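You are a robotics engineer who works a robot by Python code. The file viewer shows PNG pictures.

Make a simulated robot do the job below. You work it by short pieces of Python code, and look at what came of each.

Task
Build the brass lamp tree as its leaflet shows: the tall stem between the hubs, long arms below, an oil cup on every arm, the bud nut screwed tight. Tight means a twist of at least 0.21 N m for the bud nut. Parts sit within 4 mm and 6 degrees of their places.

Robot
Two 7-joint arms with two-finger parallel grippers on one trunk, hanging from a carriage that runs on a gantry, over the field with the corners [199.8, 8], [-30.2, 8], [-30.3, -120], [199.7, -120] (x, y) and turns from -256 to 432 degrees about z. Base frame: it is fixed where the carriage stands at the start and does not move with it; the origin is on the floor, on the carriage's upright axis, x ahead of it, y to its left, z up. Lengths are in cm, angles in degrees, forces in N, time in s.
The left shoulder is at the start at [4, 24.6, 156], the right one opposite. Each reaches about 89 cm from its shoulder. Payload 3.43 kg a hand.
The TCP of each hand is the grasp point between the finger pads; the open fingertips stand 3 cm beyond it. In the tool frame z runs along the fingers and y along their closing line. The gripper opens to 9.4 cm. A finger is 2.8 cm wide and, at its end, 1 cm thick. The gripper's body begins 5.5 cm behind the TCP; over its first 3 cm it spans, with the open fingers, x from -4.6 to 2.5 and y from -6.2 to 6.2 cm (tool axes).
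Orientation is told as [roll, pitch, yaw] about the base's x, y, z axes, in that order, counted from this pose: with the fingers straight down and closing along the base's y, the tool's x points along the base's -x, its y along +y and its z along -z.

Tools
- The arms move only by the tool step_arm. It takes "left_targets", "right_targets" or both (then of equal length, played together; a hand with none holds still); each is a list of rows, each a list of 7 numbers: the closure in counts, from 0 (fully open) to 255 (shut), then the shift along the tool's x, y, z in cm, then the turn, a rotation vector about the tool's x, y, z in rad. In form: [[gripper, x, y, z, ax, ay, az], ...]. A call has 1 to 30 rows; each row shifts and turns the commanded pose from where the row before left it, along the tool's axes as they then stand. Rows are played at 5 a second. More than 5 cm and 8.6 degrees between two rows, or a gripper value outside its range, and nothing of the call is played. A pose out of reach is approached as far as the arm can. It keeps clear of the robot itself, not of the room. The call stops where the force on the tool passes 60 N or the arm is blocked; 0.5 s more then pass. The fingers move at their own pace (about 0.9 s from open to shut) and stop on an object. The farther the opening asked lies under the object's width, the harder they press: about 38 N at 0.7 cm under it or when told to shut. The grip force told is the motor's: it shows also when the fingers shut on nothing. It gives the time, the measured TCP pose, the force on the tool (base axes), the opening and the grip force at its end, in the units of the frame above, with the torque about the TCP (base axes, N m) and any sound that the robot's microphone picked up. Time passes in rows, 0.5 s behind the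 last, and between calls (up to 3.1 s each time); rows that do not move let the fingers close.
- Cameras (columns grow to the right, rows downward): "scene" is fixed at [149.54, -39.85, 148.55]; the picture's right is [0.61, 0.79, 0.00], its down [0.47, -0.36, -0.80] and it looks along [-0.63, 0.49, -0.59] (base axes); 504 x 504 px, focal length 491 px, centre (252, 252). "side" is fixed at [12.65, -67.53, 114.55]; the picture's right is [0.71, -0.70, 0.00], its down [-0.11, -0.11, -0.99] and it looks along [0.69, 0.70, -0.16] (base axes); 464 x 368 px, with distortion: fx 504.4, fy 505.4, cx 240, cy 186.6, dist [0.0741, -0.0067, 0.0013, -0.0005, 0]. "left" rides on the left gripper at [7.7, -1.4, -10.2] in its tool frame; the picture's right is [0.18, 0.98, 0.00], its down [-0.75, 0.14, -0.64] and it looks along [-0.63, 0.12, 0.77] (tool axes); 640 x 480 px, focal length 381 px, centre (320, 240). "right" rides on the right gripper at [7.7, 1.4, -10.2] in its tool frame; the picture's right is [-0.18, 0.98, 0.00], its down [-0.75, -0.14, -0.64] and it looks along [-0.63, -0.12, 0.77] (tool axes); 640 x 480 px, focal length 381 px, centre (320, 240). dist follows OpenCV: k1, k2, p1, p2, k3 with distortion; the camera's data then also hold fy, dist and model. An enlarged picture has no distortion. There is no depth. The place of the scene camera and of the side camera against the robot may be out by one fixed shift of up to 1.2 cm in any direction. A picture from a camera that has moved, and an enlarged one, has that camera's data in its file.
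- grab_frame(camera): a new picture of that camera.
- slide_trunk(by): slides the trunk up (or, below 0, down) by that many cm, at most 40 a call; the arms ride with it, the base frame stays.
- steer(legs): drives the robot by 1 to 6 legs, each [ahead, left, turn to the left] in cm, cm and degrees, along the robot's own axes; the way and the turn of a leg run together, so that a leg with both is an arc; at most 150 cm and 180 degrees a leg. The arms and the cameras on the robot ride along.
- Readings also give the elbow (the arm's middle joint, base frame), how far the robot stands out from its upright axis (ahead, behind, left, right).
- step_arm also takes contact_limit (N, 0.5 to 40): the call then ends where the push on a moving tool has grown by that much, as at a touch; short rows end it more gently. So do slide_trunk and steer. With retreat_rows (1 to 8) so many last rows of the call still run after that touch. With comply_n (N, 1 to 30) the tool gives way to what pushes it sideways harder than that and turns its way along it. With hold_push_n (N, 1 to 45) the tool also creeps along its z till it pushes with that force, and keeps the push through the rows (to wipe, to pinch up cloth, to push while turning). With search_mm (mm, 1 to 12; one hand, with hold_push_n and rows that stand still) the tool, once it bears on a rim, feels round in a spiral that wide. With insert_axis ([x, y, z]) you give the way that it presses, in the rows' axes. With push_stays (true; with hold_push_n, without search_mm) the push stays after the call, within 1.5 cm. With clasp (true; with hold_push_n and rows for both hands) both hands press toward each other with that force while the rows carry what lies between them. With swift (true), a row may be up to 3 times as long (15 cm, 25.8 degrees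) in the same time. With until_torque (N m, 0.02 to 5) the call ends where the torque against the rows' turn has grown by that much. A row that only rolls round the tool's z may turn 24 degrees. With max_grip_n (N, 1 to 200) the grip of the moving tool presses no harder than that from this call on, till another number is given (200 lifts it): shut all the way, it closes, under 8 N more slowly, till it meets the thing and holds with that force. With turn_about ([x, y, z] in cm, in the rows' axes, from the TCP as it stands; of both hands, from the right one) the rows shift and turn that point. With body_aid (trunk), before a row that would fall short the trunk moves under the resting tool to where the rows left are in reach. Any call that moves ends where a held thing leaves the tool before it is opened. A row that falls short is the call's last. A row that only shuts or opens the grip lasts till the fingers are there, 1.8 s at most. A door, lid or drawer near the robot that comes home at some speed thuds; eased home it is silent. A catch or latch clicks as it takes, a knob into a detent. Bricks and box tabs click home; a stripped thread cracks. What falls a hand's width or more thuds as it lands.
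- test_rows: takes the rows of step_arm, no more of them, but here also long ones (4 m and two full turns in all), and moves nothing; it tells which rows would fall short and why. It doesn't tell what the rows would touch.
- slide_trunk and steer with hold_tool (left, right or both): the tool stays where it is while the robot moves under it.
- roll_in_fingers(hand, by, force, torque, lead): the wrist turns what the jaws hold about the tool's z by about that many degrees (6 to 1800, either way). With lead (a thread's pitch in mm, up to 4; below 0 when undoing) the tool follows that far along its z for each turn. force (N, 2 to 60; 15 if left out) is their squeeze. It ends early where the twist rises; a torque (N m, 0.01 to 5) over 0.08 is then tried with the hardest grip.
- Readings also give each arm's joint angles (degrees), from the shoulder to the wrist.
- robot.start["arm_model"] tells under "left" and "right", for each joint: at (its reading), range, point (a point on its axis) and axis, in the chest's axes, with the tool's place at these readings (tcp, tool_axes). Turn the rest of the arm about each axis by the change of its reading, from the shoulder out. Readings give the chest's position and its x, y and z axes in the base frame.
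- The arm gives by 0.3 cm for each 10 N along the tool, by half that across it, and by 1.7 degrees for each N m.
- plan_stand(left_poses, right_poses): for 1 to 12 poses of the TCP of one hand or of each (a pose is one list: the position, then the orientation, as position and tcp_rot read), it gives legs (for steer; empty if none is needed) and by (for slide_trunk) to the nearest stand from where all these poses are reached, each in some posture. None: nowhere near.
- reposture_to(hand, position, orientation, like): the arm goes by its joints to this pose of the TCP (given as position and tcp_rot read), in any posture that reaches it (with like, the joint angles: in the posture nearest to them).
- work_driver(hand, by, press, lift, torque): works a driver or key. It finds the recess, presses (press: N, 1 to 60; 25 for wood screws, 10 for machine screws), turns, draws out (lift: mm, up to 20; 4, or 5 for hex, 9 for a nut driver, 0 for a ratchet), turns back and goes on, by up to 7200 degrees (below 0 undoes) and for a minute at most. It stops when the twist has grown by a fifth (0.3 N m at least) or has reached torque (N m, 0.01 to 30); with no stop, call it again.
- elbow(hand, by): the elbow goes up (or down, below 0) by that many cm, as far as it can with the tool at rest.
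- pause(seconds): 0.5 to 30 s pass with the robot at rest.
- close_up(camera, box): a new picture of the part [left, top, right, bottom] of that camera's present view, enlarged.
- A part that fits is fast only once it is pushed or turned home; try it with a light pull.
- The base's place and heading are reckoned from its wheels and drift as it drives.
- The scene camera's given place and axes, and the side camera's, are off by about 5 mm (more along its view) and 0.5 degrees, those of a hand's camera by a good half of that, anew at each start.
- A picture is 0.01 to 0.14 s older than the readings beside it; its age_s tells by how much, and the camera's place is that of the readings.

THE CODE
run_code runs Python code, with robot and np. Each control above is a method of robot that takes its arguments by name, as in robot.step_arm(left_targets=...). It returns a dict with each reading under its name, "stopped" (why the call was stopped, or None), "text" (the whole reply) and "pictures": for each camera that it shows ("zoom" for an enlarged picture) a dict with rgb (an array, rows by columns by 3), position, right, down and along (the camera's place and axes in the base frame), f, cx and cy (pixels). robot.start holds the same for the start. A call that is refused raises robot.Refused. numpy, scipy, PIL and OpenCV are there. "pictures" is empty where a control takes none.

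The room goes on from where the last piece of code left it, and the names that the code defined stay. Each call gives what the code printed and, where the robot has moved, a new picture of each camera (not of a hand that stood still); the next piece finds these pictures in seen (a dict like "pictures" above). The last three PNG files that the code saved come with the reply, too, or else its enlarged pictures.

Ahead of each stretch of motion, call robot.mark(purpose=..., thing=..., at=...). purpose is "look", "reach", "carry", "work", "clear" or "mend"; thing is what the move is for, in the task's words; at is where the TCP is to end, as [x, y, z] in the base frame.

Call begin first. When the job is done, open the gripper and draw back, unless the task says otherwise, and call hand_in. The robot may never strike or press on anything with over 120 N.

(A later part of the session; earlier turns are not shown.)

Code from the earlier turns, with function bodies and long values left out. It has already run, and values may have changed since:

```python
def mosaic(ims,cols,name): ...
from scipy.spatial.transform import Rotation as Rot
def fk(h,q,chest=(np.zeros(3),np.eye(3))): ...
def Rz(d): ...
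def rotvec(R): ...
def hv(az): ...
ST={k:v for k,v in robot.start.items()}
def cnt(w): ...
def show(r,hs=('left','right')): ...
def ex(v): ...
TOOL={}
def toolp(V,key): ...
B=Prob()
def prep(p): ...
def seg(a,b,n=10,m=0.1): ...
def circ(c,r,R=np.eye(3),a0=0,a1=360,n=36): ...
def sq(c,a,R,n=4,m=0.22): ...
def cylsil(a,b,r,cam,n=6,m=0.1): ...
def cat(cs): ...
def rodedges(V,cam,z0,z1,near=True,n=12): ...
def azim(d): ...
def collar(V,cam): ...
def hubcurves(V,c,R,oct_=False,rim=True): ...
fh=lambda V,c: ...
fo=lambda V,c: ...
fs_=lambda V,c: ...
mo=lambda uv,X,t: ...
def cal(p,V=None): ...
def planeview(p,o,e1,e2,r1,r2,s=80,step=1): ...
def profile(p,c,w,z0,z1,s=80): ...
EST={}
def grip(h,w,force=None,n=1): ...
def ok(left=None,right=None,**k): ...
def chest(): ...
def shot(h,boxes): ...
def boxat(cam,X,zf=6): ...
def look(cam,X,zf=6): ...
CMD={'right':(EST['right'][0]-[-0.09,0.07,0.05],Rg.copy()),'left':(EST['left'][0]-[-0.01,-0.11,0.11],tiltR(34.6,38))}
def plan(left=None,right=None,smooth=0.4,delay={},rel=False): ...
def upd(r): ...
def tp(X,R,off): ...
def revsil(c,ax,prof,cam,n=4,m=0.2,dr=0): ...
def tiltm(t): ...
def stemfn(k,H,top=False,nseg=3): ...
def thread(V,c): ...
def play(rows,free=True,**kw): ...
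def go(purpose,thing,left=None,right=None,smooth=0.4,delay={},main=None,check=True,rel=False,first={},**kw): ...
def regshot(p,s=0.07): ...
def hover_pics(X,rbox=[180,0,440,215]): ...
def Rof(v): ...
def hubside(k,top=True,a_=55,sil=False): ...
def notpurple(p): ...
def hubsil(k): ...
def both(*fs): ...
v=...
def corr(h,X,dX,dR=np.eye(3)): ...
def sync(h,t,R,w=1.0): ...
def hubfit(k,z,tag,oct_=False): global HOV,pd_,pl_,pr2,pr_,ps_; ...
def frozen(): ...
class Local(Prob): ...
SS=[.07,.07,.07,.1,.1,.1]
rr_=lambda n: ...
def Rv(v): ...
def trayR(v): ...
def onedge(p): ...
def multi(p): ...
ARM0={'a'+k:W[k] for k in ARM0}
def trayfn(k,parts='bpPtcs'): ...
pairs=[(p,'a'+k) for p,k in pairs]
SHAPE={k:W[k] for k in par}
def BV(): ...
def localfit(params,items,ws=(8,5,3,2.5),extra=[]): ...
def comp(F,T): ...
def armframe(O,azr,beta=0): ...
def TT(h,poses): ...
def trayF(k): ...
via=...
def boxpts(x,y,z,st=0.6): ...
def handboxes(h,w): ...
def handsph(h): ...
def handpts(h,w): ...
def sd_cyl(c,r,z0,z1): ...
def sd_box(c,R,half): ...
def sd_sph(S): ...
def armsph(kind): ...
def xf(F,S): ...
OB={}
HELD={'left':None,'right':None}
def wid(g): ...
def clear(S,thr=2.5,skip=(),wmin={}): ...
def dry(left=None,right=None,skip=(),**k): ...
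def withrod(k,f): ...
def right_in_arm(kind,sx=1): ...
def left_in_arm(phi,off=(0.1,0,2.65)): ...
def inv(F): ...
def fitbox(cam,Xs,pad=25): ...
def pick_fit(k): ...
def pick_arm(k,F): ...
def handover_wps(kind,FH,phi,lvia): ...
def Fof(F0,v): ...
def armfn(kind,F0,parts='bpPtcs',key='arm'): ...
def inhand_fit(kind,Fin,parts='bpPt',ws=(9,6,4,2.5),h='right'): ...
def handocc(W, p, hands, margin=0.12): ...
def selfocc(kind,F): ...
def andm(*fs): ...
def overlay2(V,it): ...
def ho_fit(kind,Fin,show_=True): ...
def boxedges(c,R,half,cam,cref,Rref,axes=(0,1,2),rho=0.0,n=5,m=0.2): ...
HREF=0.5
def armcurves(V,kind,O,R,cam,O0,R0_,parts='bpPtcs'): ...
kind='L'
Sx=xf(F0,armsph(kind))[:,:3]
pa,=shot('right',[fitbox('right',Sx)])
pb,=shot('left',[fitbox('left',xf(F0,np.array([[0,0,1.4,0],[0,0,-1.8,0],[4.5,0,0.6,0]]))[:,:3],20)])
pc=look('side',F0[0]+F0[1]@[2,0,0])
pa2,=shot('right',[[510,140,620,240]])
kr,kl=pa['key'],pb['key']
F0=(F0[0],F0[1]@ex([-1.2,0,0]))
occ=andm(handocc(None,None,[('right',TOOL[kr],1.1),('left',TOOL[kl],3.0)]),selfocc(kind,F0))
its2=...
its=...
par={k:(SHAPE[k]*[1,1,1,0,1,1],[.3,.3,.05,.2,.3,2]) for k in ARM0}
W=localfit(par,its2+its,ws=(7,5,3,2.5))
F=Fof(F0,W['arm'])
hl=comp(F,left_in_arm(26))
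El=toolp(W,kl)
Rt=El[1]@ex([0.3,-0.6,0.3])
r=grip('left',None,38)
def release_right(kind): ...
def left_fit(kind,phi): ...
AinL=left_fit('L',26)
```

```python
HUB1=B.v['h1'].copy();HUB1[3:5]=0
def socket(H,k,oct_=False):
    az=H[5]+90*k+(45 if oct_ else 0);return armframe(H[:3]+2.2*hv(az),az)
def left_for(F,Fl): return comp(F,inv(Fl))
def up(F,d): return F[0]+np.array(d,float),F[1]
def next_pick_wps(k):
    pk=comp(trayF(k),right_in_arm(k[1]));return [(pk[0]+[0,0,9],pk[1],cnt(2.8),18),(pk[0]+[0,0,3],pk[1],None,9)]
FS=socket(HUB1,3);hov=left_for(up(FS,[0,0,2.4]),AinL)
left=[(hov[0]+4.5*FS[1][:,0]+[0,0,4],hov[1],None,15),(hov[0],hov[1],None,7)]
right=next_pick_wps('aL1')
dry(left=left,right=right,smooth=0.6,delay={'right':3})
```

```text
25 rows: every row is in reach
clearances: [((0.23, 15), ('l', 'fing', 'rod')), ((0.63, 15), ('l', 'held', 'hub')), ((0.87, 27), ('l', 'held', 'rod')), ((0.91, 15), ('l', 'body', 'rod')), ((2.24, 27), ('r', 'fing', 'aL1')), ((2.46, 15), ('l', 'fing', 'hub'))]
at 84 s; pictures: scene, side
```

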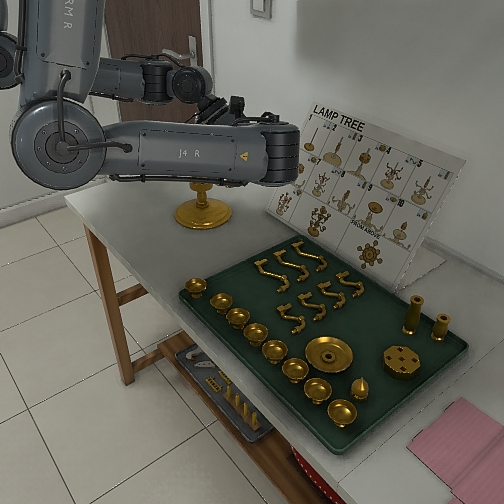

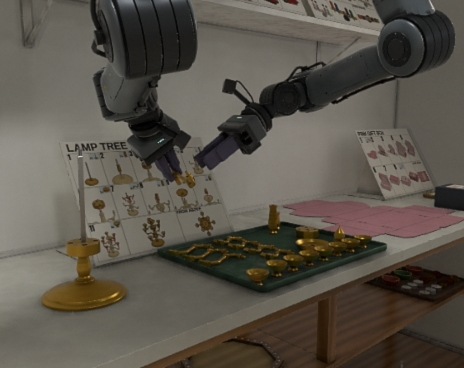

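```python
hov=left_for(up(FS,[0,0,2.7]+0.5*FS[1][:,0]),AinL)
left=[(hov[0]+5*FS[1][:,0]+[0,0,4],hov[1],None,15),(hov[0],hov[1],None,6)]
r=go('carry','long arm',left=left,right=right,smooth=0.6,delay={'right':3},main='left')
def hubfn(key,H0,oct_=False,holes=(0,1,2,3)):
    def f(V,cam):
        v=V[key];c=v[:3];R=Rof(v);Rt=ex([v[3],v[4],0]);r,a_,e=V['hubd'];a=azim(cam-H0[:3]);cs=[]
        for k in holes: cs+=sq(c+e*R@hv(90*k+(45 if oct_ else 0)),a_,R,n=5)
        if not oct_: cs+=[circ(c,r+0.01,Rt,n=48),circ(c-1.98*R[:,2],r+0.02,Rt,a-60,a+60,14)]+cylsil(c,c-2*R[:,2],r+0.03,cam,5)
        else:
            K=[c+V['octd'][0]/np.cos(np.pi/8)*R@hv(22.5+45*k) for k in range(8)];cs+=[seg(K[k],K[(k+1)%8],6,0.15) for k in range(8)]
            cs+=[seg(K[k]-2*R[:,2],K[(k+1)%8]-2*R[:,2],5,0.15) for k in range(8) if np.cos(np.radians(H0[5]+45*(k+1)-a))>0.35]
        return cs
    return f
def sphocc(S,margin=0.08):
    S=np.array(S)
    def f(uv,X,t):
        d=t-X;D=np.linalg.norm(d,axis=1);d=d/D[:,None];w=S[None,:,:3]-X[:,None];s=(w*d[:,None]).sum(-1)
        dist=np.linalg.norm(w-s[...,None]*d[:,None],axis=-1);return ~((dist<S[:,3]+margin)&(s>0)&(s<D[:,None])).any(1)
    return f
def bodyocc():
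    S=[]
    for h in('left','right'):
        ch=(np.array(ST['chest position']),Rz(94.6));p,R,pts,_=fk(h,ST[h+'_joint angles'],ch)
        for a,b,r in[(pts[1],pts[3],6.5),(pts[3],pts[5],5.6)]:
            for s in np.linspace(0,1,12): S.append([*(a+s*(b-a)),r])
        S+=list(xf(EST[h],handsph(h))[(2 if False else 0):])
    S=np.array(S)
    def f(uv,X,t):
        return sphocc(S[np.linalg.norm(S[:,:3]-t,axis=1)>S[:,3]+0.5],0)(uv,X,t)
    return f
PLACED=[]
def rodsph(z0,z1=107): return np.array([[*B.v['rod'][:2],z,0.56] for z in np.arange(z0,z1,0.3)])
def ins_fit(kind,Fl,H,k,oct_=False,ws=(12,8,5,3),hsig=[.05,.05,.02,.2,.2,1.0]):
    F0=comp(EST['left'],Fl)
    pb,pb2=shot('left',[fitbox('left',[H[:3]+3*hv(a) for a in range(0,360,45)]+[H[:3]+3*hv(H[5]+90*k+45*oct_)-[0,0,2],F0[0]],10),fitbox('left',[F0[0],F0[0]-2*F0[1][:,2],socket(H,k,oct_)[0]+F0[1][:,0]*0.8],10)])
    kl=pb['key'];F0=comp(TOOL[kl],Fl);mid=F0[0]+F0[1]@[2,0,-1];pd=look('side',mid);psn=look('scene',mid)
    hocc=andm(handocc(None,None,[('left',TOOL[kl],ST['left_grip_width']),('right',EST['right'],ST['right_grip_width'])],0.08),bodyocc())
    others=[rodsph(H[2]+0.3)]+[xf(F,armsph(kd)[np.r_[0:len(armsph(kd))-4,-2,-1]]) for kd,F in PLACED]
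    others=np.concatenate(others)
    aocc=andm(hocc,selfocc(kind,F0),sphocc(others),lambda uv,X,t:X[:,2]>H[2]+0.03)
    own=xf(F0,armsph(kind));own[-4:-2,3]=0.5
    used=[j for j in range(4) if any(np.linalg.norm(F[0]-socket(H,j,oct_)[0])<0.8 for _,F in PLACED)]
    hf=hubfn('H',H,oct_,[j for j in range(4) if j not in used]);hm=andm(hocc,sphocc(np.r_[others,own]))
    its=[(pb,hf,hm),(pb2,hf,hm),(pd,hf,hm),(psn,hf,hm),(pb2,armfn(kind,F0,'pPt'),aocc),(pd,armfn(kind,F0,'pPtcs'),aocc),(psn,armfn(kind,F0,'pPtcs'),aocc)]
    def held(V):
        F=comp(inv(toolp(V,kl)),Fof(F0,V['arm']));return np.r_[(F[0]-Fl[0])/np.array([0.05,0.025,0.05]),np.degrees(rotvec(F[1]@Fl[1].T))/np.array([0.25,0.4,0.25])]
    W=localfit({kl:(np.zeros(6),[.1,.1,.1,.12,.12,.12]),'arm':(np.zeros(6),[1,1,1,2,2,2]),'H':(H,hsig)},its,ws=ws,extra=[('held',held)])
    ims=[]
    for p in(pb,pb2,pd,psn):
        q=dict(p)
        for it in its:
            if it[0] is p: q['rgb']=overlay2(W,(q,)+it[1:])
        ims.append(q['rgb'])
    mosaic(ims,2,'a.png')
    F=Fof(F0,W['arm']);Hn=W['H'].copy();Hn[3:5]=0;S=socket(Hn,k,oct_);rel=comp(inv(S),F)
    print('in socket frame: O',rel[0],'tip',rel[0]+rel[1]@[0,0,-1.8],'turn',np.degrees(rotvec(rel[1])));EST['left']=toolp(W,kl)
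    print('est-cmd',EST['left'][0]-CMD['left'][0],'arm in left',comp(inv(EST['left']),F)[0])
    return F,S,Hn
F,FS,Hn=ins_fit('L',AinL,HUB1,3)
```

```text
25 rows: every row is in reach
t 89.3 stopped: None chest [64.85, -18.35, 156.12]
left [54.87, 13.67, 96.04] [-0.2, -25.4, 70.0] F [-1.2, -0.8, -1.2] T [0.04, -0.04, -0.01] w 1.09 38.4 q [-10.9, 20.9, -43.0, 100.0, 4.0, -54.1, 19.6] el [30.67, -21.49, 123.82]
right [92.48, 12.54, 86.45] [-0.1, 0.0, 90.4] F [-1.0, -0.2, -0.1] T [0.0, 0.01, 0.0] w 2.77 0.0 q [0.9, 38.5, -40.8, 79.3, -42.1, -44.2, 83.9] el [107.98, -8.02, 128.37]
  > left joints allow a turn about the tool's z of: [310.0, -90.0]
  > right joints allow a turn about the tool's z of: [200.0, -320.0]
 est-cmd left [-0.13 -0.04 -0.16] [-0.31  0.03  0.08]
 est-cmd right [-0.08 -0.02 -0.07] [-0.01 -0.1  -0.01]
edges n/rms px: [(78, 0.93), (44, 1.18), (107, 0.69), (131, 0.58), (22, 0.44), (75, 1.06), (74, 0.54)]
  L25 [-0.05 -0.05  0.05  0.15  0.17  0.  ] [0.01 0.02 0.01 0.09 0.09 0.06]
  arm [-0.07 -0.05  0.05  0.07  0.01  0.1 ] [0.01 0.01 0.01 0.08 0.13 0.07]
  H [ 56.29  17.16  90.13  -0.14  -0.2  -20.38] [0.01 0.01 0.01 0.1  0.1  0.11]
in socket frame: O [ 0.67 -0.16  2.59] tip [ 0.67 -0.16  0.79] turn [ 0.04 -0.24  0.27]
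est-cmd [-0.18 -0.09 -0.12] arm in left [ 0.57 -0.    3.42]
at 89 s; pictures: scene, right, left, side, a.png
```

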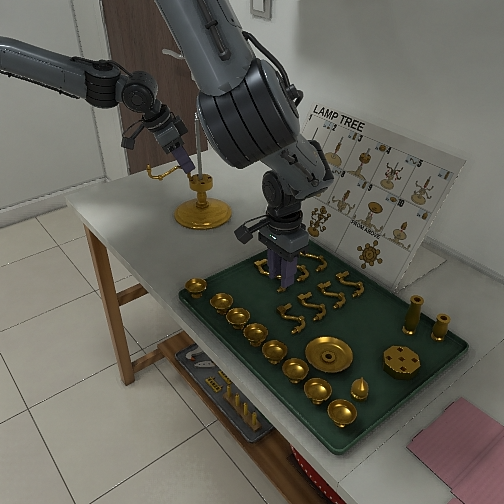

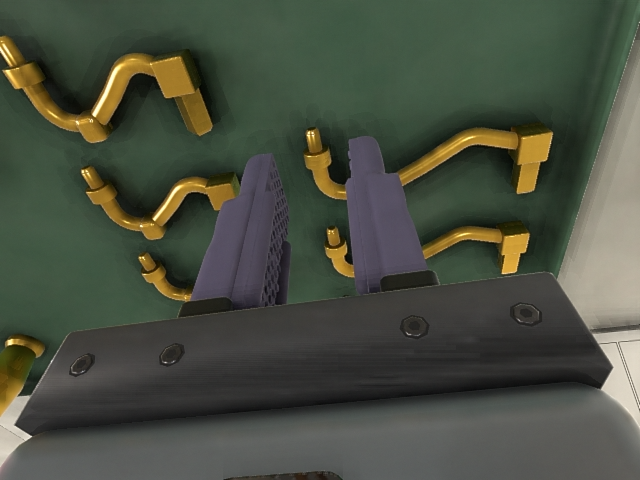

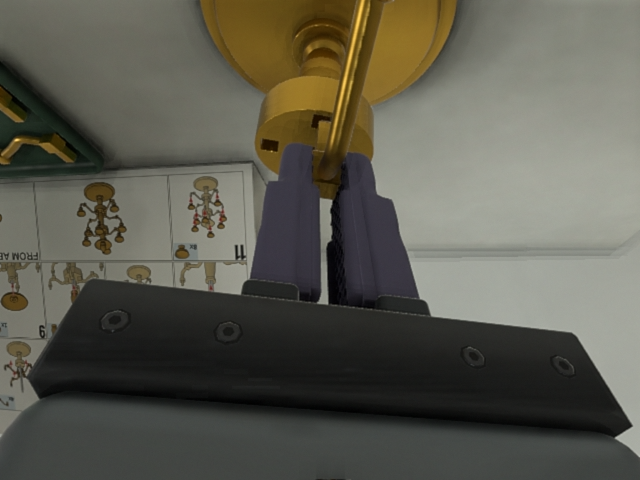

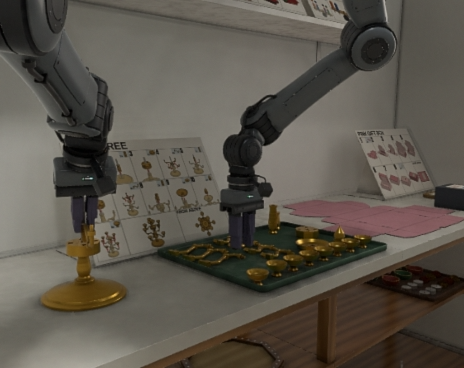

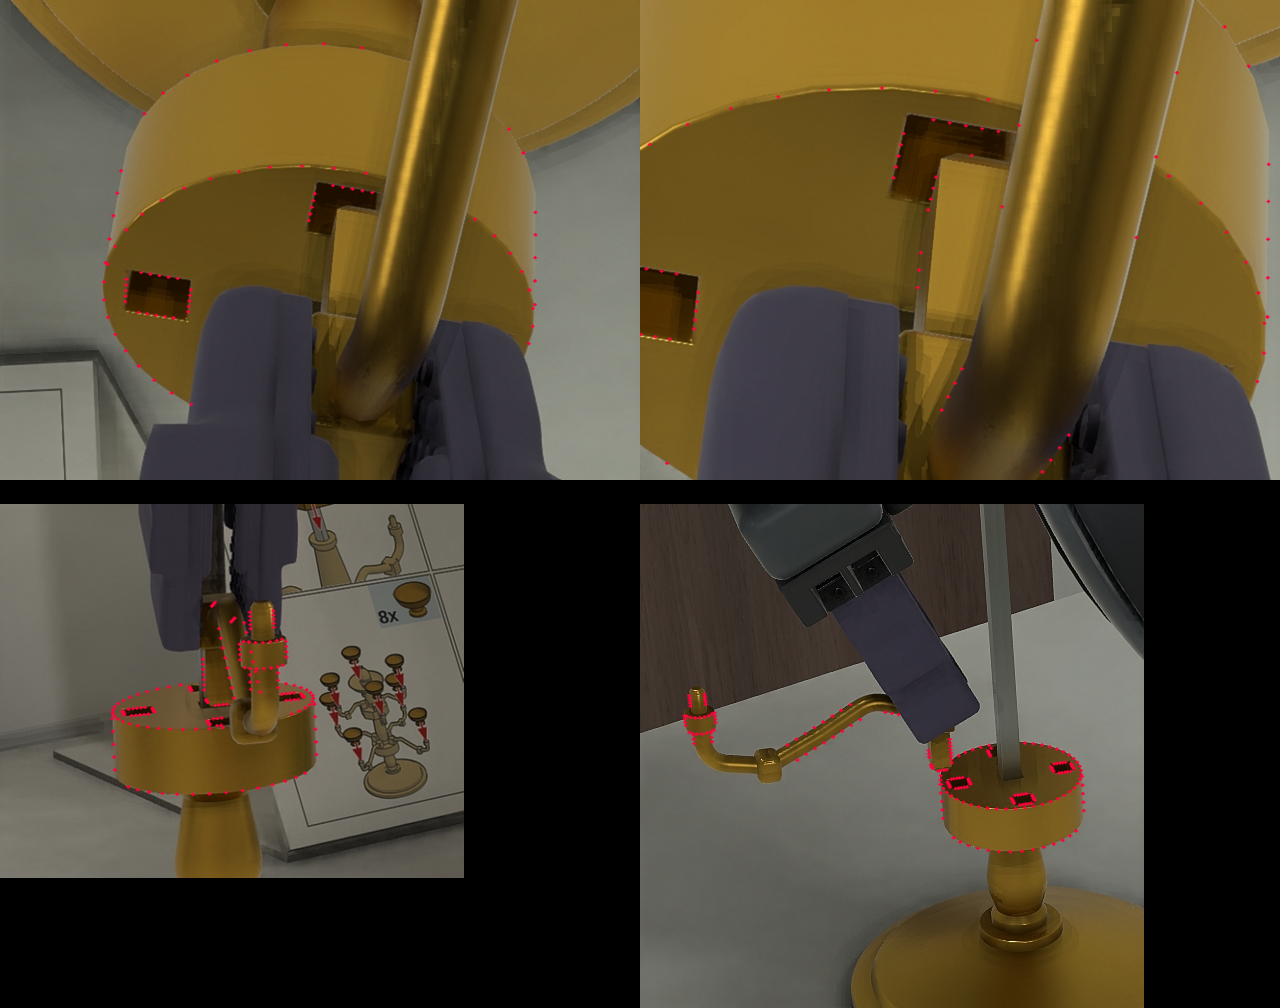

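```python
def align(F,FS,dz,rot=1.0):
    dR=ex(rot*np.degrees(rotvec(FS[1]@F[1].T)));tip=F[0]-1.8*F[1][:,2]
    return corr('left',tip,FS[0]+[0,0,dz]-tip,dR)
p,R=align(F,FS,0.25)
r=go('carry','long arm',left=[(p,R,None,2.0)],check=False)
F,FS,Hn=ins_fit('L',AinL,Hn,3,ws=(8,5,3))
```

```text
t 90.6 stopped: None chest [64.86, -18.35, 156.12]
left [55.29, 14.25, 95.54] [-0.2, -25.4, 70.0] F [0.3, 0.4, 0.5] T [0.02, -0.02, 0.03] w 1.09 38.2 q [-9.8, 19.8, -43.2, 98.1, 3.9, -53.6, 19.4] el [30.87, -20.46, 123.65]
  > left joints allow a turn about the tool's z of: [310.0, -90.0]
 est-cmd left [-0.06 -0.01 -0.1 ] [-0.56  0.08  0.3 ]
edges n/rms px: [(82, 0.94), (40, 1.35), (108, 0.73), (123, 0.45), (21, 0.41), (74, 0.77), (74, 0.88)]
  L26 [-0.08  0.01  0.01  0.11  0.1   0.05] [0.01 0.01 0.01 0.09 0.09 0.06]
  arm [-0.1  -0.01  0.03  0.14 -0.04  0.15] [0.01 0.01 0.01 0.1  0.13 0.07]
  H [ 56.28  17.17  90.13  -0.14  -0.12 -20.38] [0.01 0.01 0.01 0.1  0.1  0.11]
in socket frame: O [-0.06  0.04  2.09] tip [-0.06  0.04  0.29] turn [ 0.06 -0.17  0.27]
est-cmd [-0.13 -0.   -0.1 ] arm in left [ 0.57 -0.    3.4 ]
at 91 s; pictures: scene, left, side, a.png
```

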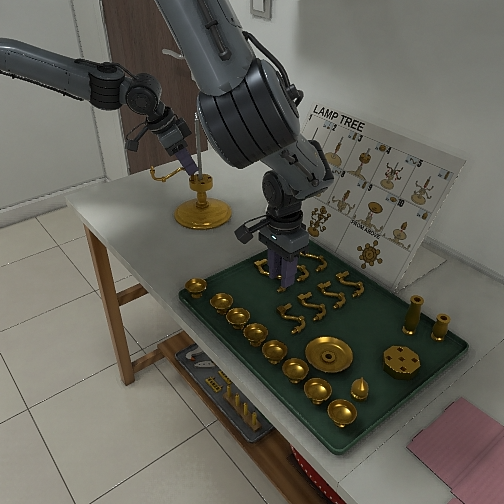

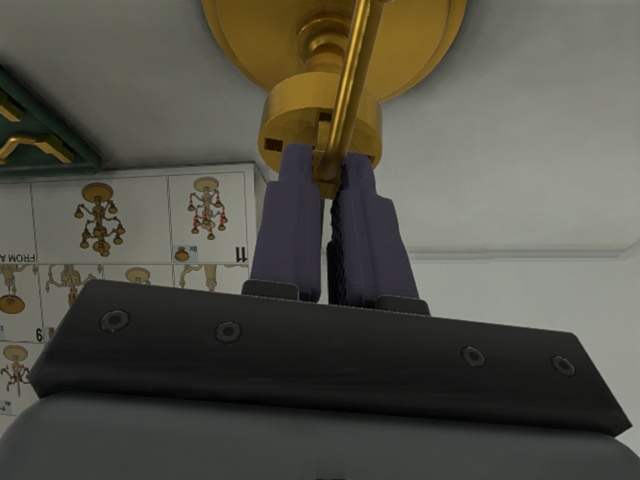

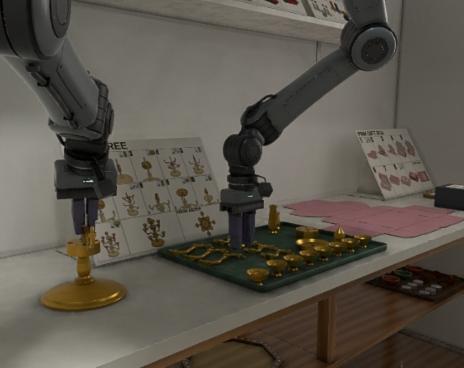

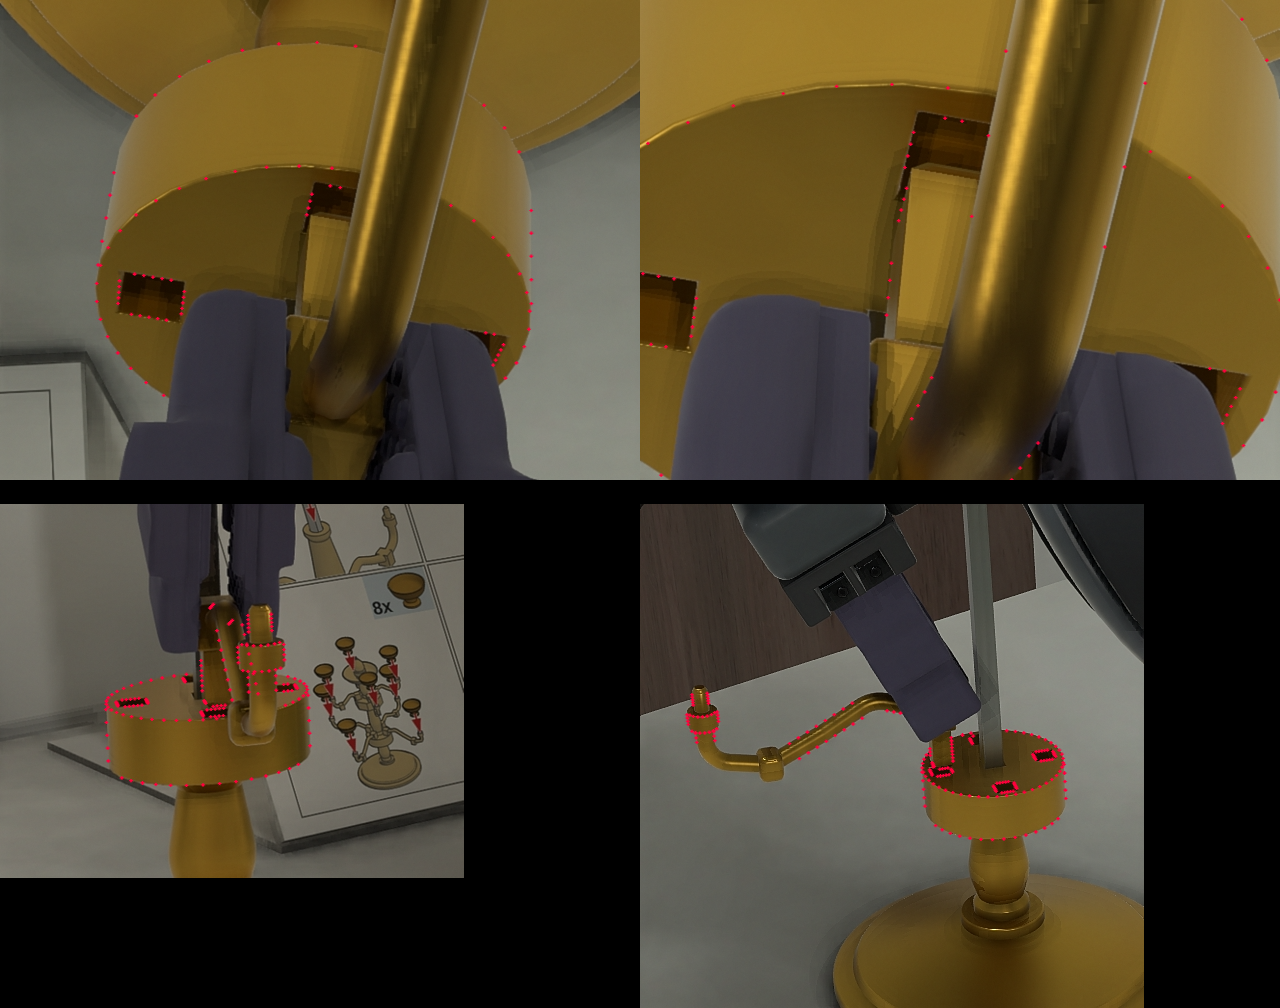

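```python
def insert(F,FS,name,lim=7):
    p,R=align(F,FS,0.1,0.0);z0=EST['left'][0][2]-(F[0][2]-FS[0][2])
    r=go('carry',name,left=[(p,R,None,1.0),(p-[0,0,2.1],R,None,2.0)],check=False,smooth=0.2,contact_limit=lim)
    print('left to go',EST['left'][0][2]-z0);return r
r=insert(F,FS,'long arm')
```

```text
t 92.4 stopped: None chest [64.85, -18.34, 156.13]
left [55.36, 14.07, 93.58] [0.1, -25.9, 69.6] F [0.6, -1.1, 4.3] T [0.09, -0.03, 0.0] w 1.09 37.8 q [-9.3, 19.2, -44.0, 94.1, 4.8, -50.0, 19.0] el [31.27, -20.05, 123.26]
  > left joints allow a turn about the tool's z of: [300.0, -90.0]
 est-cmd left [-0.05 -0.05  0.21] [-0.04  0.11  0.06]
left to go 0.10529672179033867
at 92 s; pictures: scene, left, side
```

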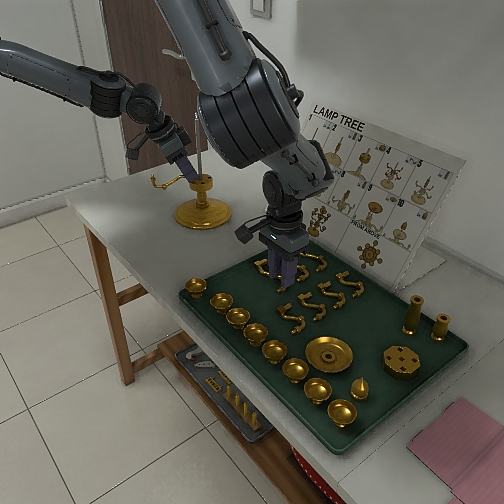

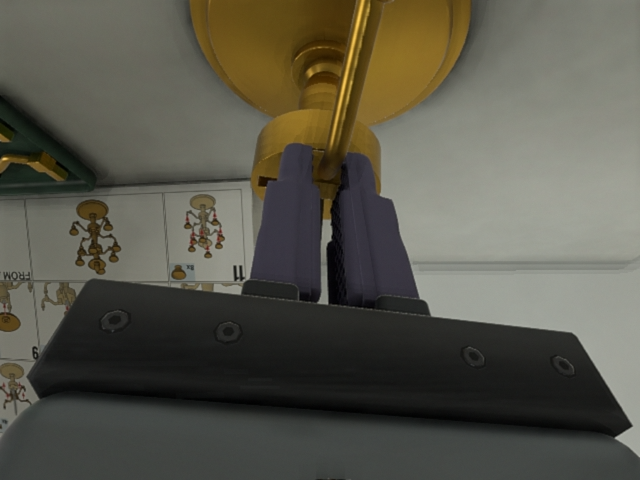

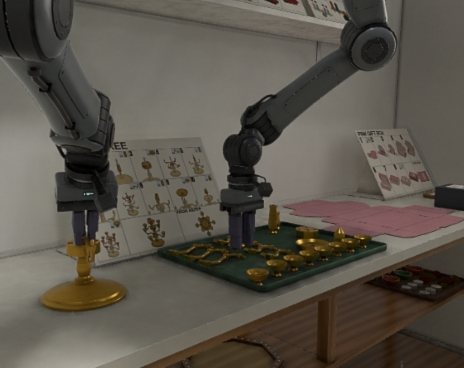

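```python
F,FS,Hn=ins_fit('L',AinL,Hn,3,ws=(6,4,3))
```

```text
edges n/rms px: [(44, 1.17), (16, 0.5), (82, 0.85), (92, 0.5), (14, 0.53), (57, 0.77), (53, 0.67)]
  L27 [-0.1  -0.03 -0.03 -0.07  0.05  0.16] [0.01 0.02 0.01 0.1  0.1  0.07]
  arm [-0.11 -0.02 -0.03 -0.    0.02  0.27] [0.01 0.01 0.01 0.13 0.2  0.08]
  H [ 56.29  17.16  90.12   0.15  -0.08 -20.34] [0.01 0.01 0.01 0.11 0.11 0.27]
in socket frame: O [ 0.02 -0.01  0.06] tip [ 0.02 -0.01 -1.74] turn [-0.15  0.15  0.11]
est-cmd [-0.15 -0.09  0.18] arm in left [0.55 0.   3.43]
at 92 s; pictures: a.png
```

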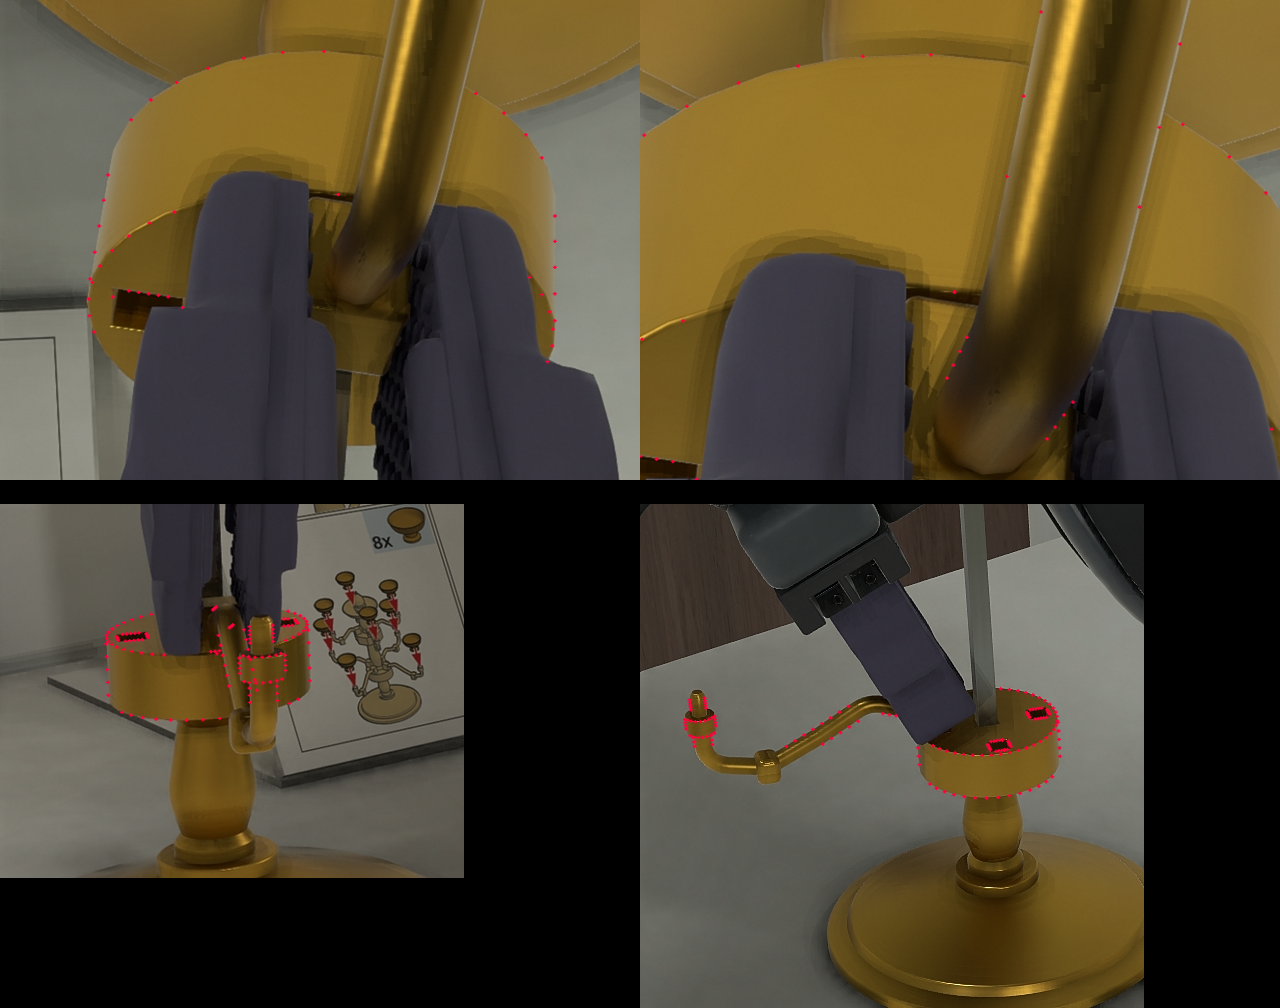

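```python
def release_left(kind,FS,w=2.4,d=6):
    name='long arm' if kind=='L' else 'short arm'
    p0,Rc=CMD['left'];HELD['left']=None;PLACED.append((kind,FS));OB['placed%d'%len(PLACED)]=sd_sph(xf(FS,armsph(kind)))
    go('clear',name,left=[(p0-d*Rc[:,2],None,None,10)],first={'left':w})
CMD['left']=(CMD['left'][0]+[-0.13,-0.05,-0.1],CMD['left'][1]);HUB1=Hn
release_left('L',FS)
F=pick_fit('aL1');pick_arm('aL1',F)
AinR=inhand_fit('L',inv(right_in_arm('L')));print(AinR[0])
FH=armframe([78,18,100],-95,35);hl=comp(FH,left_in_arm(26))
left,right=handover_wps('L',FH,26,[(np.array([62,7,104.]),Rot.from_matrix([CMD['left'][1],hl[1]]).mean().as_matrix(),cnt(3.0),16)])
dry(left=left,right=right,smooth=0.6,delay={'left':7})
```

```text
6 rows: every row is in reach
t 94.8 stopped: None chest [64.85, -18.35, 156.12]
left [54.32, 11.69, 98.9] [0.2, -25.6, 69.6] F [0.4, -0.7, -1.2] T [0.02, 0.02, 0.0] w 2.43 0.1 q [-13.8, 24.1, -43.8, 107.5, 6.7, -57.3, 18.4] el [28.76, -22.92, 124.7]
  > left joints allow a turn about the tool's z of: [310.0, -90.0]
 est-cmd left [ 0.1  -0.02  0.21] [-0.32  0.32  0.1 ]
edges n/rms px: [(114, 0.91)]
  R28 [-0.02 -0.06 -0.03 -0.04 -0.01  0.02] [0.03 0.03 0.03 0.1  0.09 0.09]
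  aL1 [83.13 14.66 80.95  0.19  0.02  0.45] [0.03 0.03 0.03 0.27 0.18 0.15]
est [92.56 12.55 86.48] cmd [92.63 12.52 86.55]
5 rows: every row is in reach
t 96.2 stopped: None chest [64.85, -18.35, 156.12]
right [92.54, 12.45, 83.47] [-0.1, 0.0, 90.2] F [-0.2, -0.8, 0.4] T [0.01, 0.0, -0.01] w 2.77 0.0 q [2.4, 35.7, -43.1, 72.3, -37.2, -41.4, 79.3] el [107.09, -7.45, 127.56]
  > right joints allow a turn about the tool's z of: [200.0, -320.0]
 est-cmd right [-0.06  0.   -0.09] [-0.26 -0.23 -0.32]
t 97.6 stopped: None chest [64.85, -18.35, 156.12]
right [92.69, 12.43, 83.49] [0.0, -0.1, 90.2] F [0.4, -0.2, -0.2] T [0.0, -0.02, 0.02] w 1.09 25.4 q [2.3, 35.9, -43.1, 72.4, -37.1, -41.3, 79.2] el [107.07, -7.69, 127.38]
  > right joints allow a turn about the tool's z of: [200.0, -320.0]
 est-cmd right [-0.08 -0.03 -0.05] [-0.13 -0.15 -0.35]
edges n/rms px: [(79, 1.02)]
  R30 [-0. -0.  0. -0.  0.  0.] [0. 0. 0. 0. 0. 0.]
  arm [ 0.01 -0.01 -0.01 -0.03  0.48  0.52] [0.01 0.02 0.02 0.51 0.33 0.28]
[-2.19  9.47  2.61]
21 rows: every row is in reach
clearances: [((-0.03, 0), ('r', 'held', 'table')), ((0.34, 0), ('r', 'fing', 'table')), ((1.7, 0), ('r', 'held', 'aL2')), ((1.94, 23), ('r', 'held', 'otherhand')), ((2.43, 0), ('r', 'fing', 'aS1'))]
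at 98 s; pictures: scene, right, left, side, a.png
```

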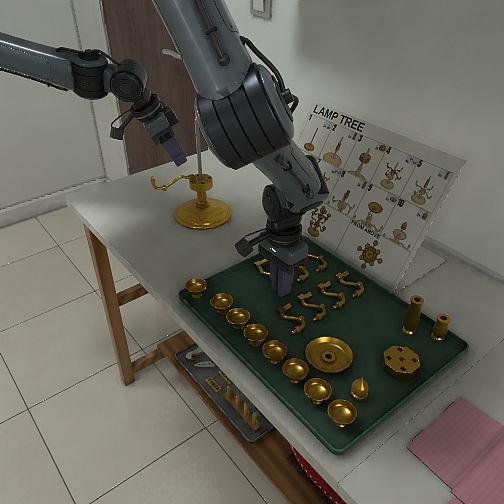

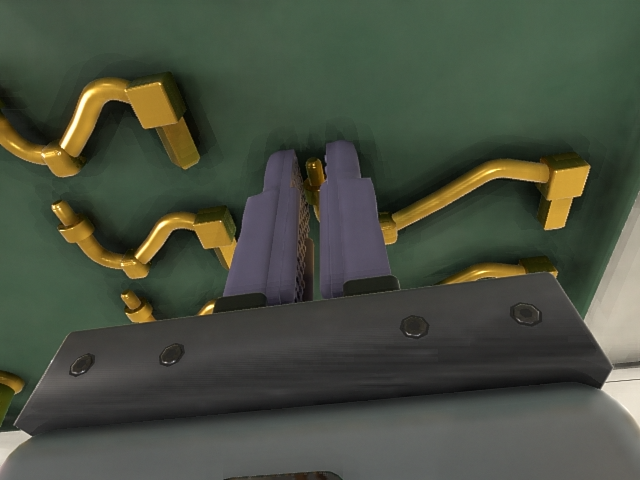

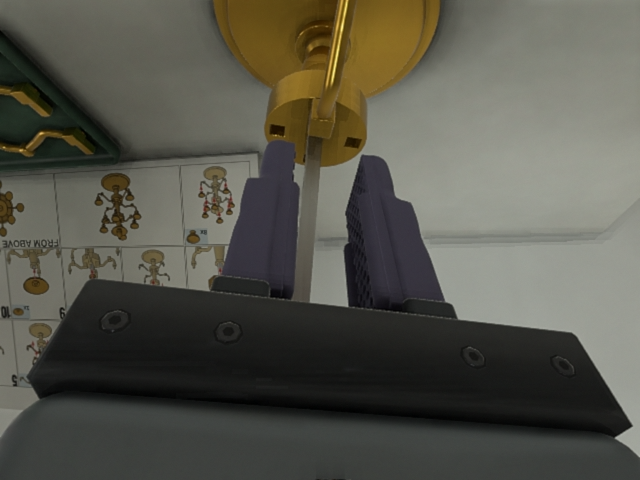

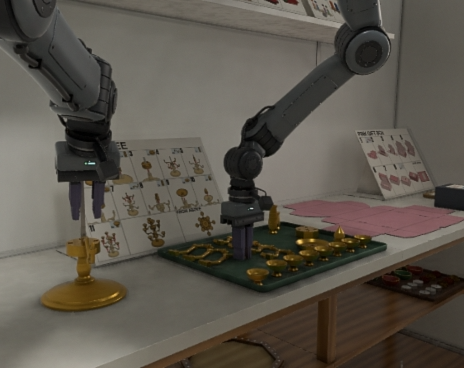

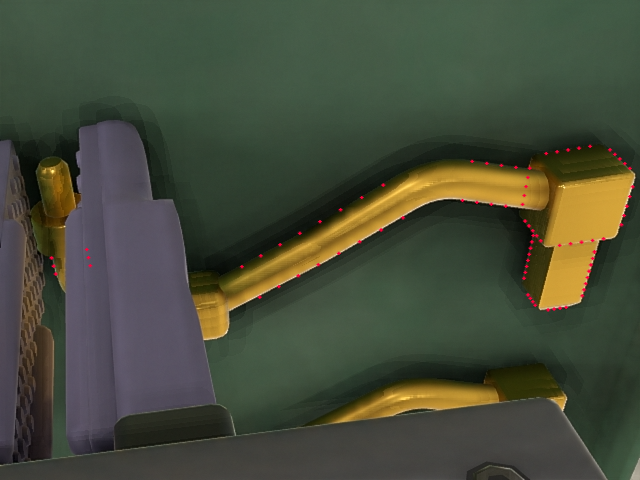

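```python
r=go('carry','long arm',left=left,right=right,smooth=0.6,delay={'left':7})
F=ho_fit('L',AinR)
hl=comp(F,left_in_arm(26));print(EST['left'][1].T@(hl[0]-EST['left'][0]),np.degrees(rotvec(EST['left'][1].T@hl[1])))
```

```text
21 rows: every row is in reach
t 102.2 stopped: None chest [64.85, -18.36, 156.16]
left [74.1, 15.76, 105.41] [-37.3, -21.0, 100.3] F [0.0, 0.3, -0.5] T [0.03, 0.0, 0.0] w 3.0 0.0 q [-15.0, -4.4, -34.0, 99.1, -13.0, -51.0, 39.8] el [45.06, -22.34, 122.83]
right [77.95, 8.45, 103.15] [-0.3, 54.9, -5.5] F [0.2, -0.4, -0.1] T [-0.01, 0.04, 0.02] w 1.09 25.9 q [-22.9, 19.8, 4.2, 100.6, -75.4, -13.0, 172.7] el [101.55, -21.16, 125.9]
  > left joints allow a turn about the tool's z of: [340.0, -10.0]
  > right joints allow a turn about the tool's z of: [0.0, -360.0]
 est-cmd left [ 0.03 -0.01 -0.  ] [-0.11  0.52 -0.16]
 est-cmd right [-0.13 -0.04 -0.11] [-0.19 -0.05 -0.25]
edges n/rms px: [(71, 1.32), (47, 1.31)]
  R31 [ 0.03  0.01 -0.05 -0.06  0.03  0.09] [0.05 0.06 0.05 0.1  0.1  0.09]
  L31 [-0.03 -0.01  0.05  0.05 -0.03 -0.1 ] [0.05 0.06 0.05 0.1  0.1  0.09]
  arm [-0.03  0.04 -0.11 -0.16  0.61  0.46] [0.05 0.06 0.06 0.21 0.19 0.12]
arm in right [-2.21  9.5   2.68] [-2.19  9.47  2.61]
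[0.09 0.22 3.64] [-0.1  -0.55 -0.04]
at 102 s; pictures: scene, right, left, side, a.png
```

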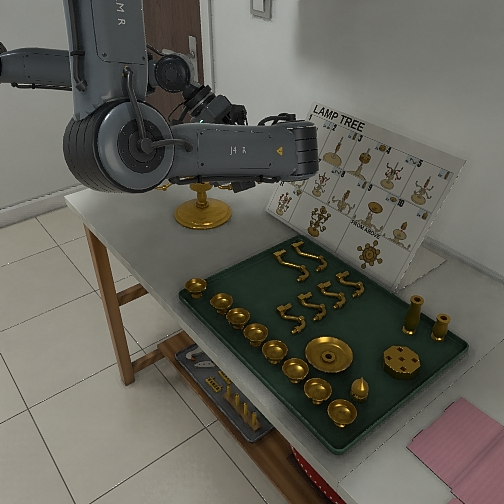

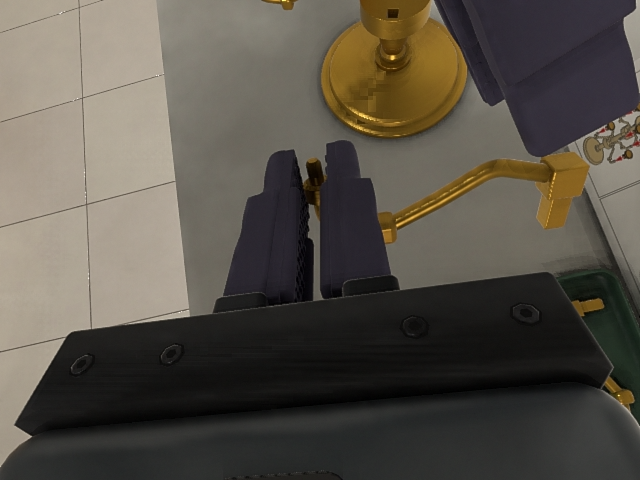

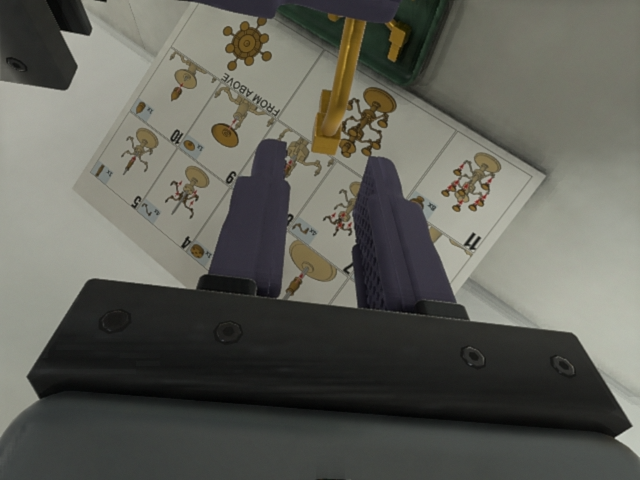

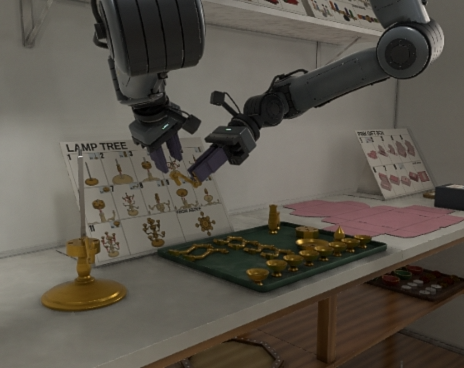

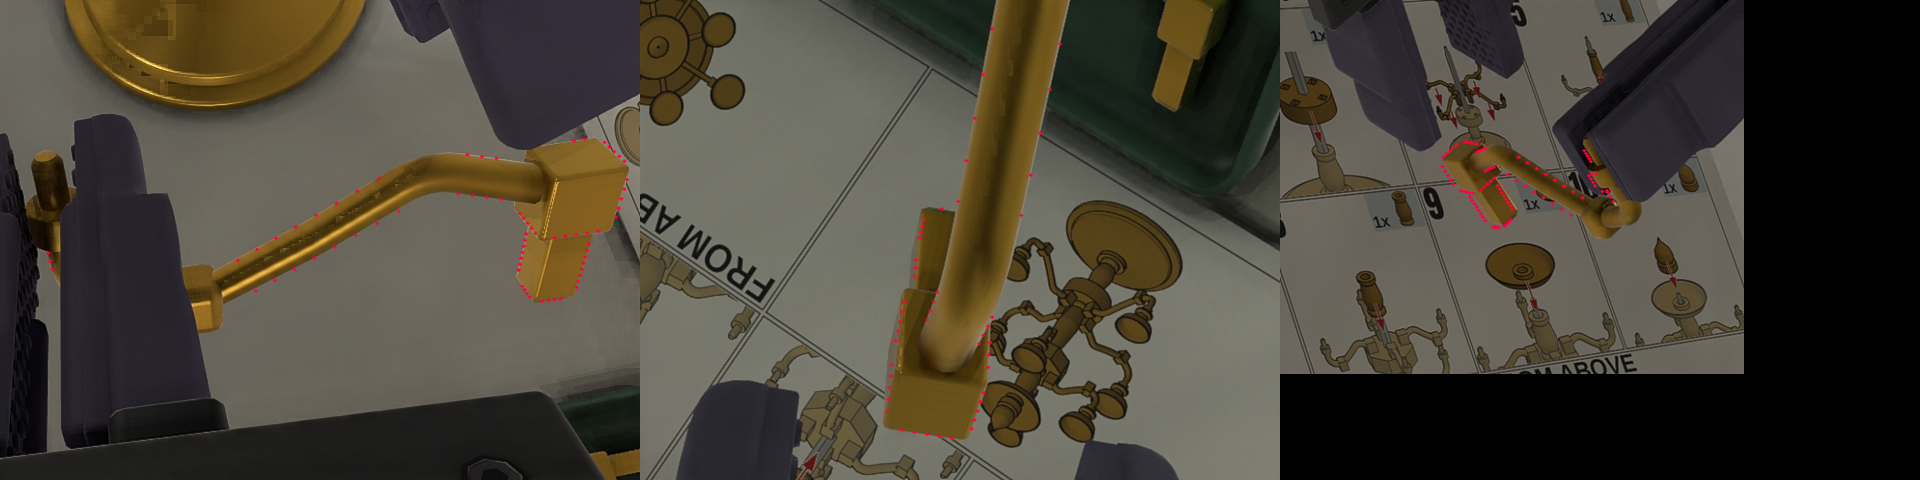

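```python
def take(kind,F,phi):
    name='long arm' if kind=='L' else 'short arm'
    hl=comp(F,left_in_arm(phi))
    go('reach',name,left=[(hl[0]-0.08*hl[1][:,2],hl[1],None,5)],rel=True,check=False)
    r=grip('left',None,38);show(r,['right'])
    assert 0.95<r['left_grip_width']<1.3 and np.linalg.norm(r['left_ft_force'])<10
    release_right(kind)
    return left_fit(kind,phi)
AinL=take('L',F,26)
def to_socket_wps(H,k,Fl,via=[],oct_=False):
    FS=socket(H,k,oct_);hov=left_for(up(FS,[0,0,2.45]+0.3*FS[1][:,0]),Fl)
    return via+[(hov[0]+5*FS[1][:,0]+[0,0,4],hov[1],None,15),(hov[0],hov[1],None,6)]
def Lat(az,rad,z,Fl,azr=None):
    return left_for(armframe(np.array([*HUB1[:2],z])+rad*hv(az),az if azr is None else azr),Fl)
v=left_for(armframe([70,14,98],-70,10),AinL)
left=to_socket_wps(HUB1,0,AinL,[(v[0],v[1],None,15)]);right=next_pick_wps('aL2')
dry(left=left,right=right,smooth=0.6)
```

```text
t 103.8 stopped: None chest [64.85, -18.35, 156.15]
left [75.87, 17.07, 102.65] [-37.6, -21.3, 100.8] F [0.8, -0.8, 0.4] T [0.04, 0.01, -0.01] w 3.0 0.0 q [-11.7, -6.3, -34.9, 90.6, -10.5, -45.7, 38.5] el [45.85, -20.24, 122.75]
  > left joints allow a turn about the tool's z of: [340.0, -10.0]
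 est-cmd left [0.06 0.   0.01] [-0.2   0.26 -0.09]
t 104.8 stopped: None chest [64.85, -18.35, 156.15]
left [75.86, 17.09, 102.65] [-37.6, -21.3, 100.8] F [-0.5, -0.1, 0.3] T [-0.04, -0.01, 0.0] w 1.09 38.5 q [-11.7, -6.3, -34.9, 90.6, -10.5, -45.7, 38.5] el [45.85, -20.24, 122.75]
  > left joints allow a turn about the tool's z of: [340.0, -10.0]
 est-cmd left [0.05 0.02 0.01] [-0.19  0.26 -0.1 ]
t 104.8 stopped: None chest [64.85, -18.35, 156.15]
right [77.94, 8.47, 103.16] [-0.2, 54.9, -5.2] F [-0.3, 0.4, -0.8] T [-0.07, -0.02, 0.03] w 1.09 25.5 q [-22.9, 19.9, 4.1, 100.6, -75.3, -12.9, 172.6] el [101.55, -21.16, 125.9]
  > left joints allow a turn about the tool's z of: [340.0, -10.0]
6 rows: right hand would fall short: row 5 (row 5: joint 5, 7 at its end (1 is at the shoulder); short by 0.8 cm and 0.0 degrees; another posture of the arm reaches the last pose; with body_aid the robot looks for a place from which the rows are in reach)
Traceback (most recent call last):
  File "code72", line 10, in <module>
    AinL=take('L',F,26)
  File "code72", line 8, in take
    release_right(kind)
    ~~~~~~~~~~~~~^^^^^^
  File "code64", line 5, in release_right
    go('clear',name,right=[(p0-4*Rc[:,2],None,None,9)],first={'right':2.8})
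    ~~^^^^^^^^^^^^^^^^^^^^^^^^^^^^^^^^^^^^^^^^^^^^^^^^^^^^^^^^^^^^^^^^^^^^^
  File "code42", line 29, in go
    if 'every row' not in t['text']: raise RuntimeError('short')
                                     ^^^^^^^^^^^^^^^^^^^^^^^^^^^
RuntimeError: short
at 105 s; pictures: scene, left, side
```

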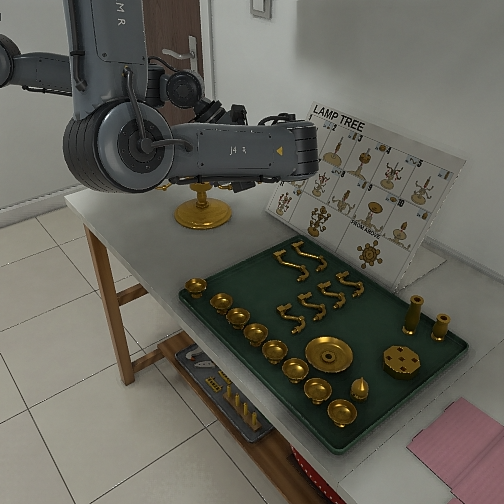

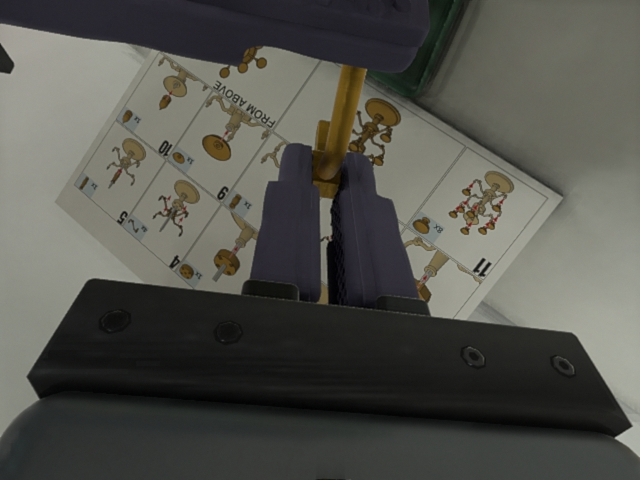

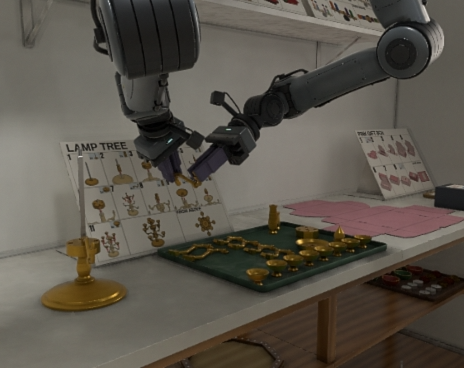

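```python
def release_right(kind):
    name='long arm' if kind=='L' else 'short arm'
    p0,Rc=CMD['right'];HELD['right']=None
    Rn=min([Rc@ex([0,s*8,0]) for s in(1,-1)],key=lambda R:R[2,2])
    go('clear',name,right=[(p0-4*Rc[:,2],Rn,None,9)],first={'right':2.8})
release_right('L');AinL=left_fit('L',26)
def to_socket_wps(H,k,Fl,via=[],oct_=False):
    FS=socket(H,k,oct_);hov=left_for(up(FS,[0,0,2.45]+0.3*FS[1][:,0]),Fl)
    return via+[(hov[0]+5*FS[1][:,0]+[0,0,4],hov[1],None,15),(hov[0],hov[1],None,6)]
def via(O,azr,beta=0,v=15): 
    q=left_for(armframe(O,azr,beta),AinL);return (q[0],q[1],None,v)
left=to_socket_wps(HUB1,0,AinL,[via([68,16,99],-85,15)]);right=next_pick_wps('aL2')
dry(left=left,right=right,smooth=0.6)
```

```text
6 rows: right hand would fall short: row 4, 5 (row 4: joint 5, 7 at its end (1 is at the shoulder); short by 1.3 cm and 2.0 degrees; another posture of the arm reaches the last pose; with body_aid the robot looks for a place from which the rows are in reach)
Traceback (most recent call last):
  File "code73", line 7, in <module>
    release_right('L');AinL=left_fit('L',26)
    ~~~~~~~~~~~~~^^^^^
  File "code73", line 6, in release_right
    go('clear',name,right=[(p0-4*Rc[:,2],Rn,None,9)],first={'right':2.8})
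    ~~^^^^^^^^^^^^^^^^^^^^^^^^^^^^^^^^^^^^^^^^^^^^^^^^^^^^^^^^^^^^^^^^^^^
  File "code42", line 29, in go
    if 'every row' not in t['text']: raise RuntimeError('short')
                                     ^^^^^^^^^^^^^^^^^^^^^^^^^^^
RuntimeError: short
at 105 s; pictures: scene, side
```

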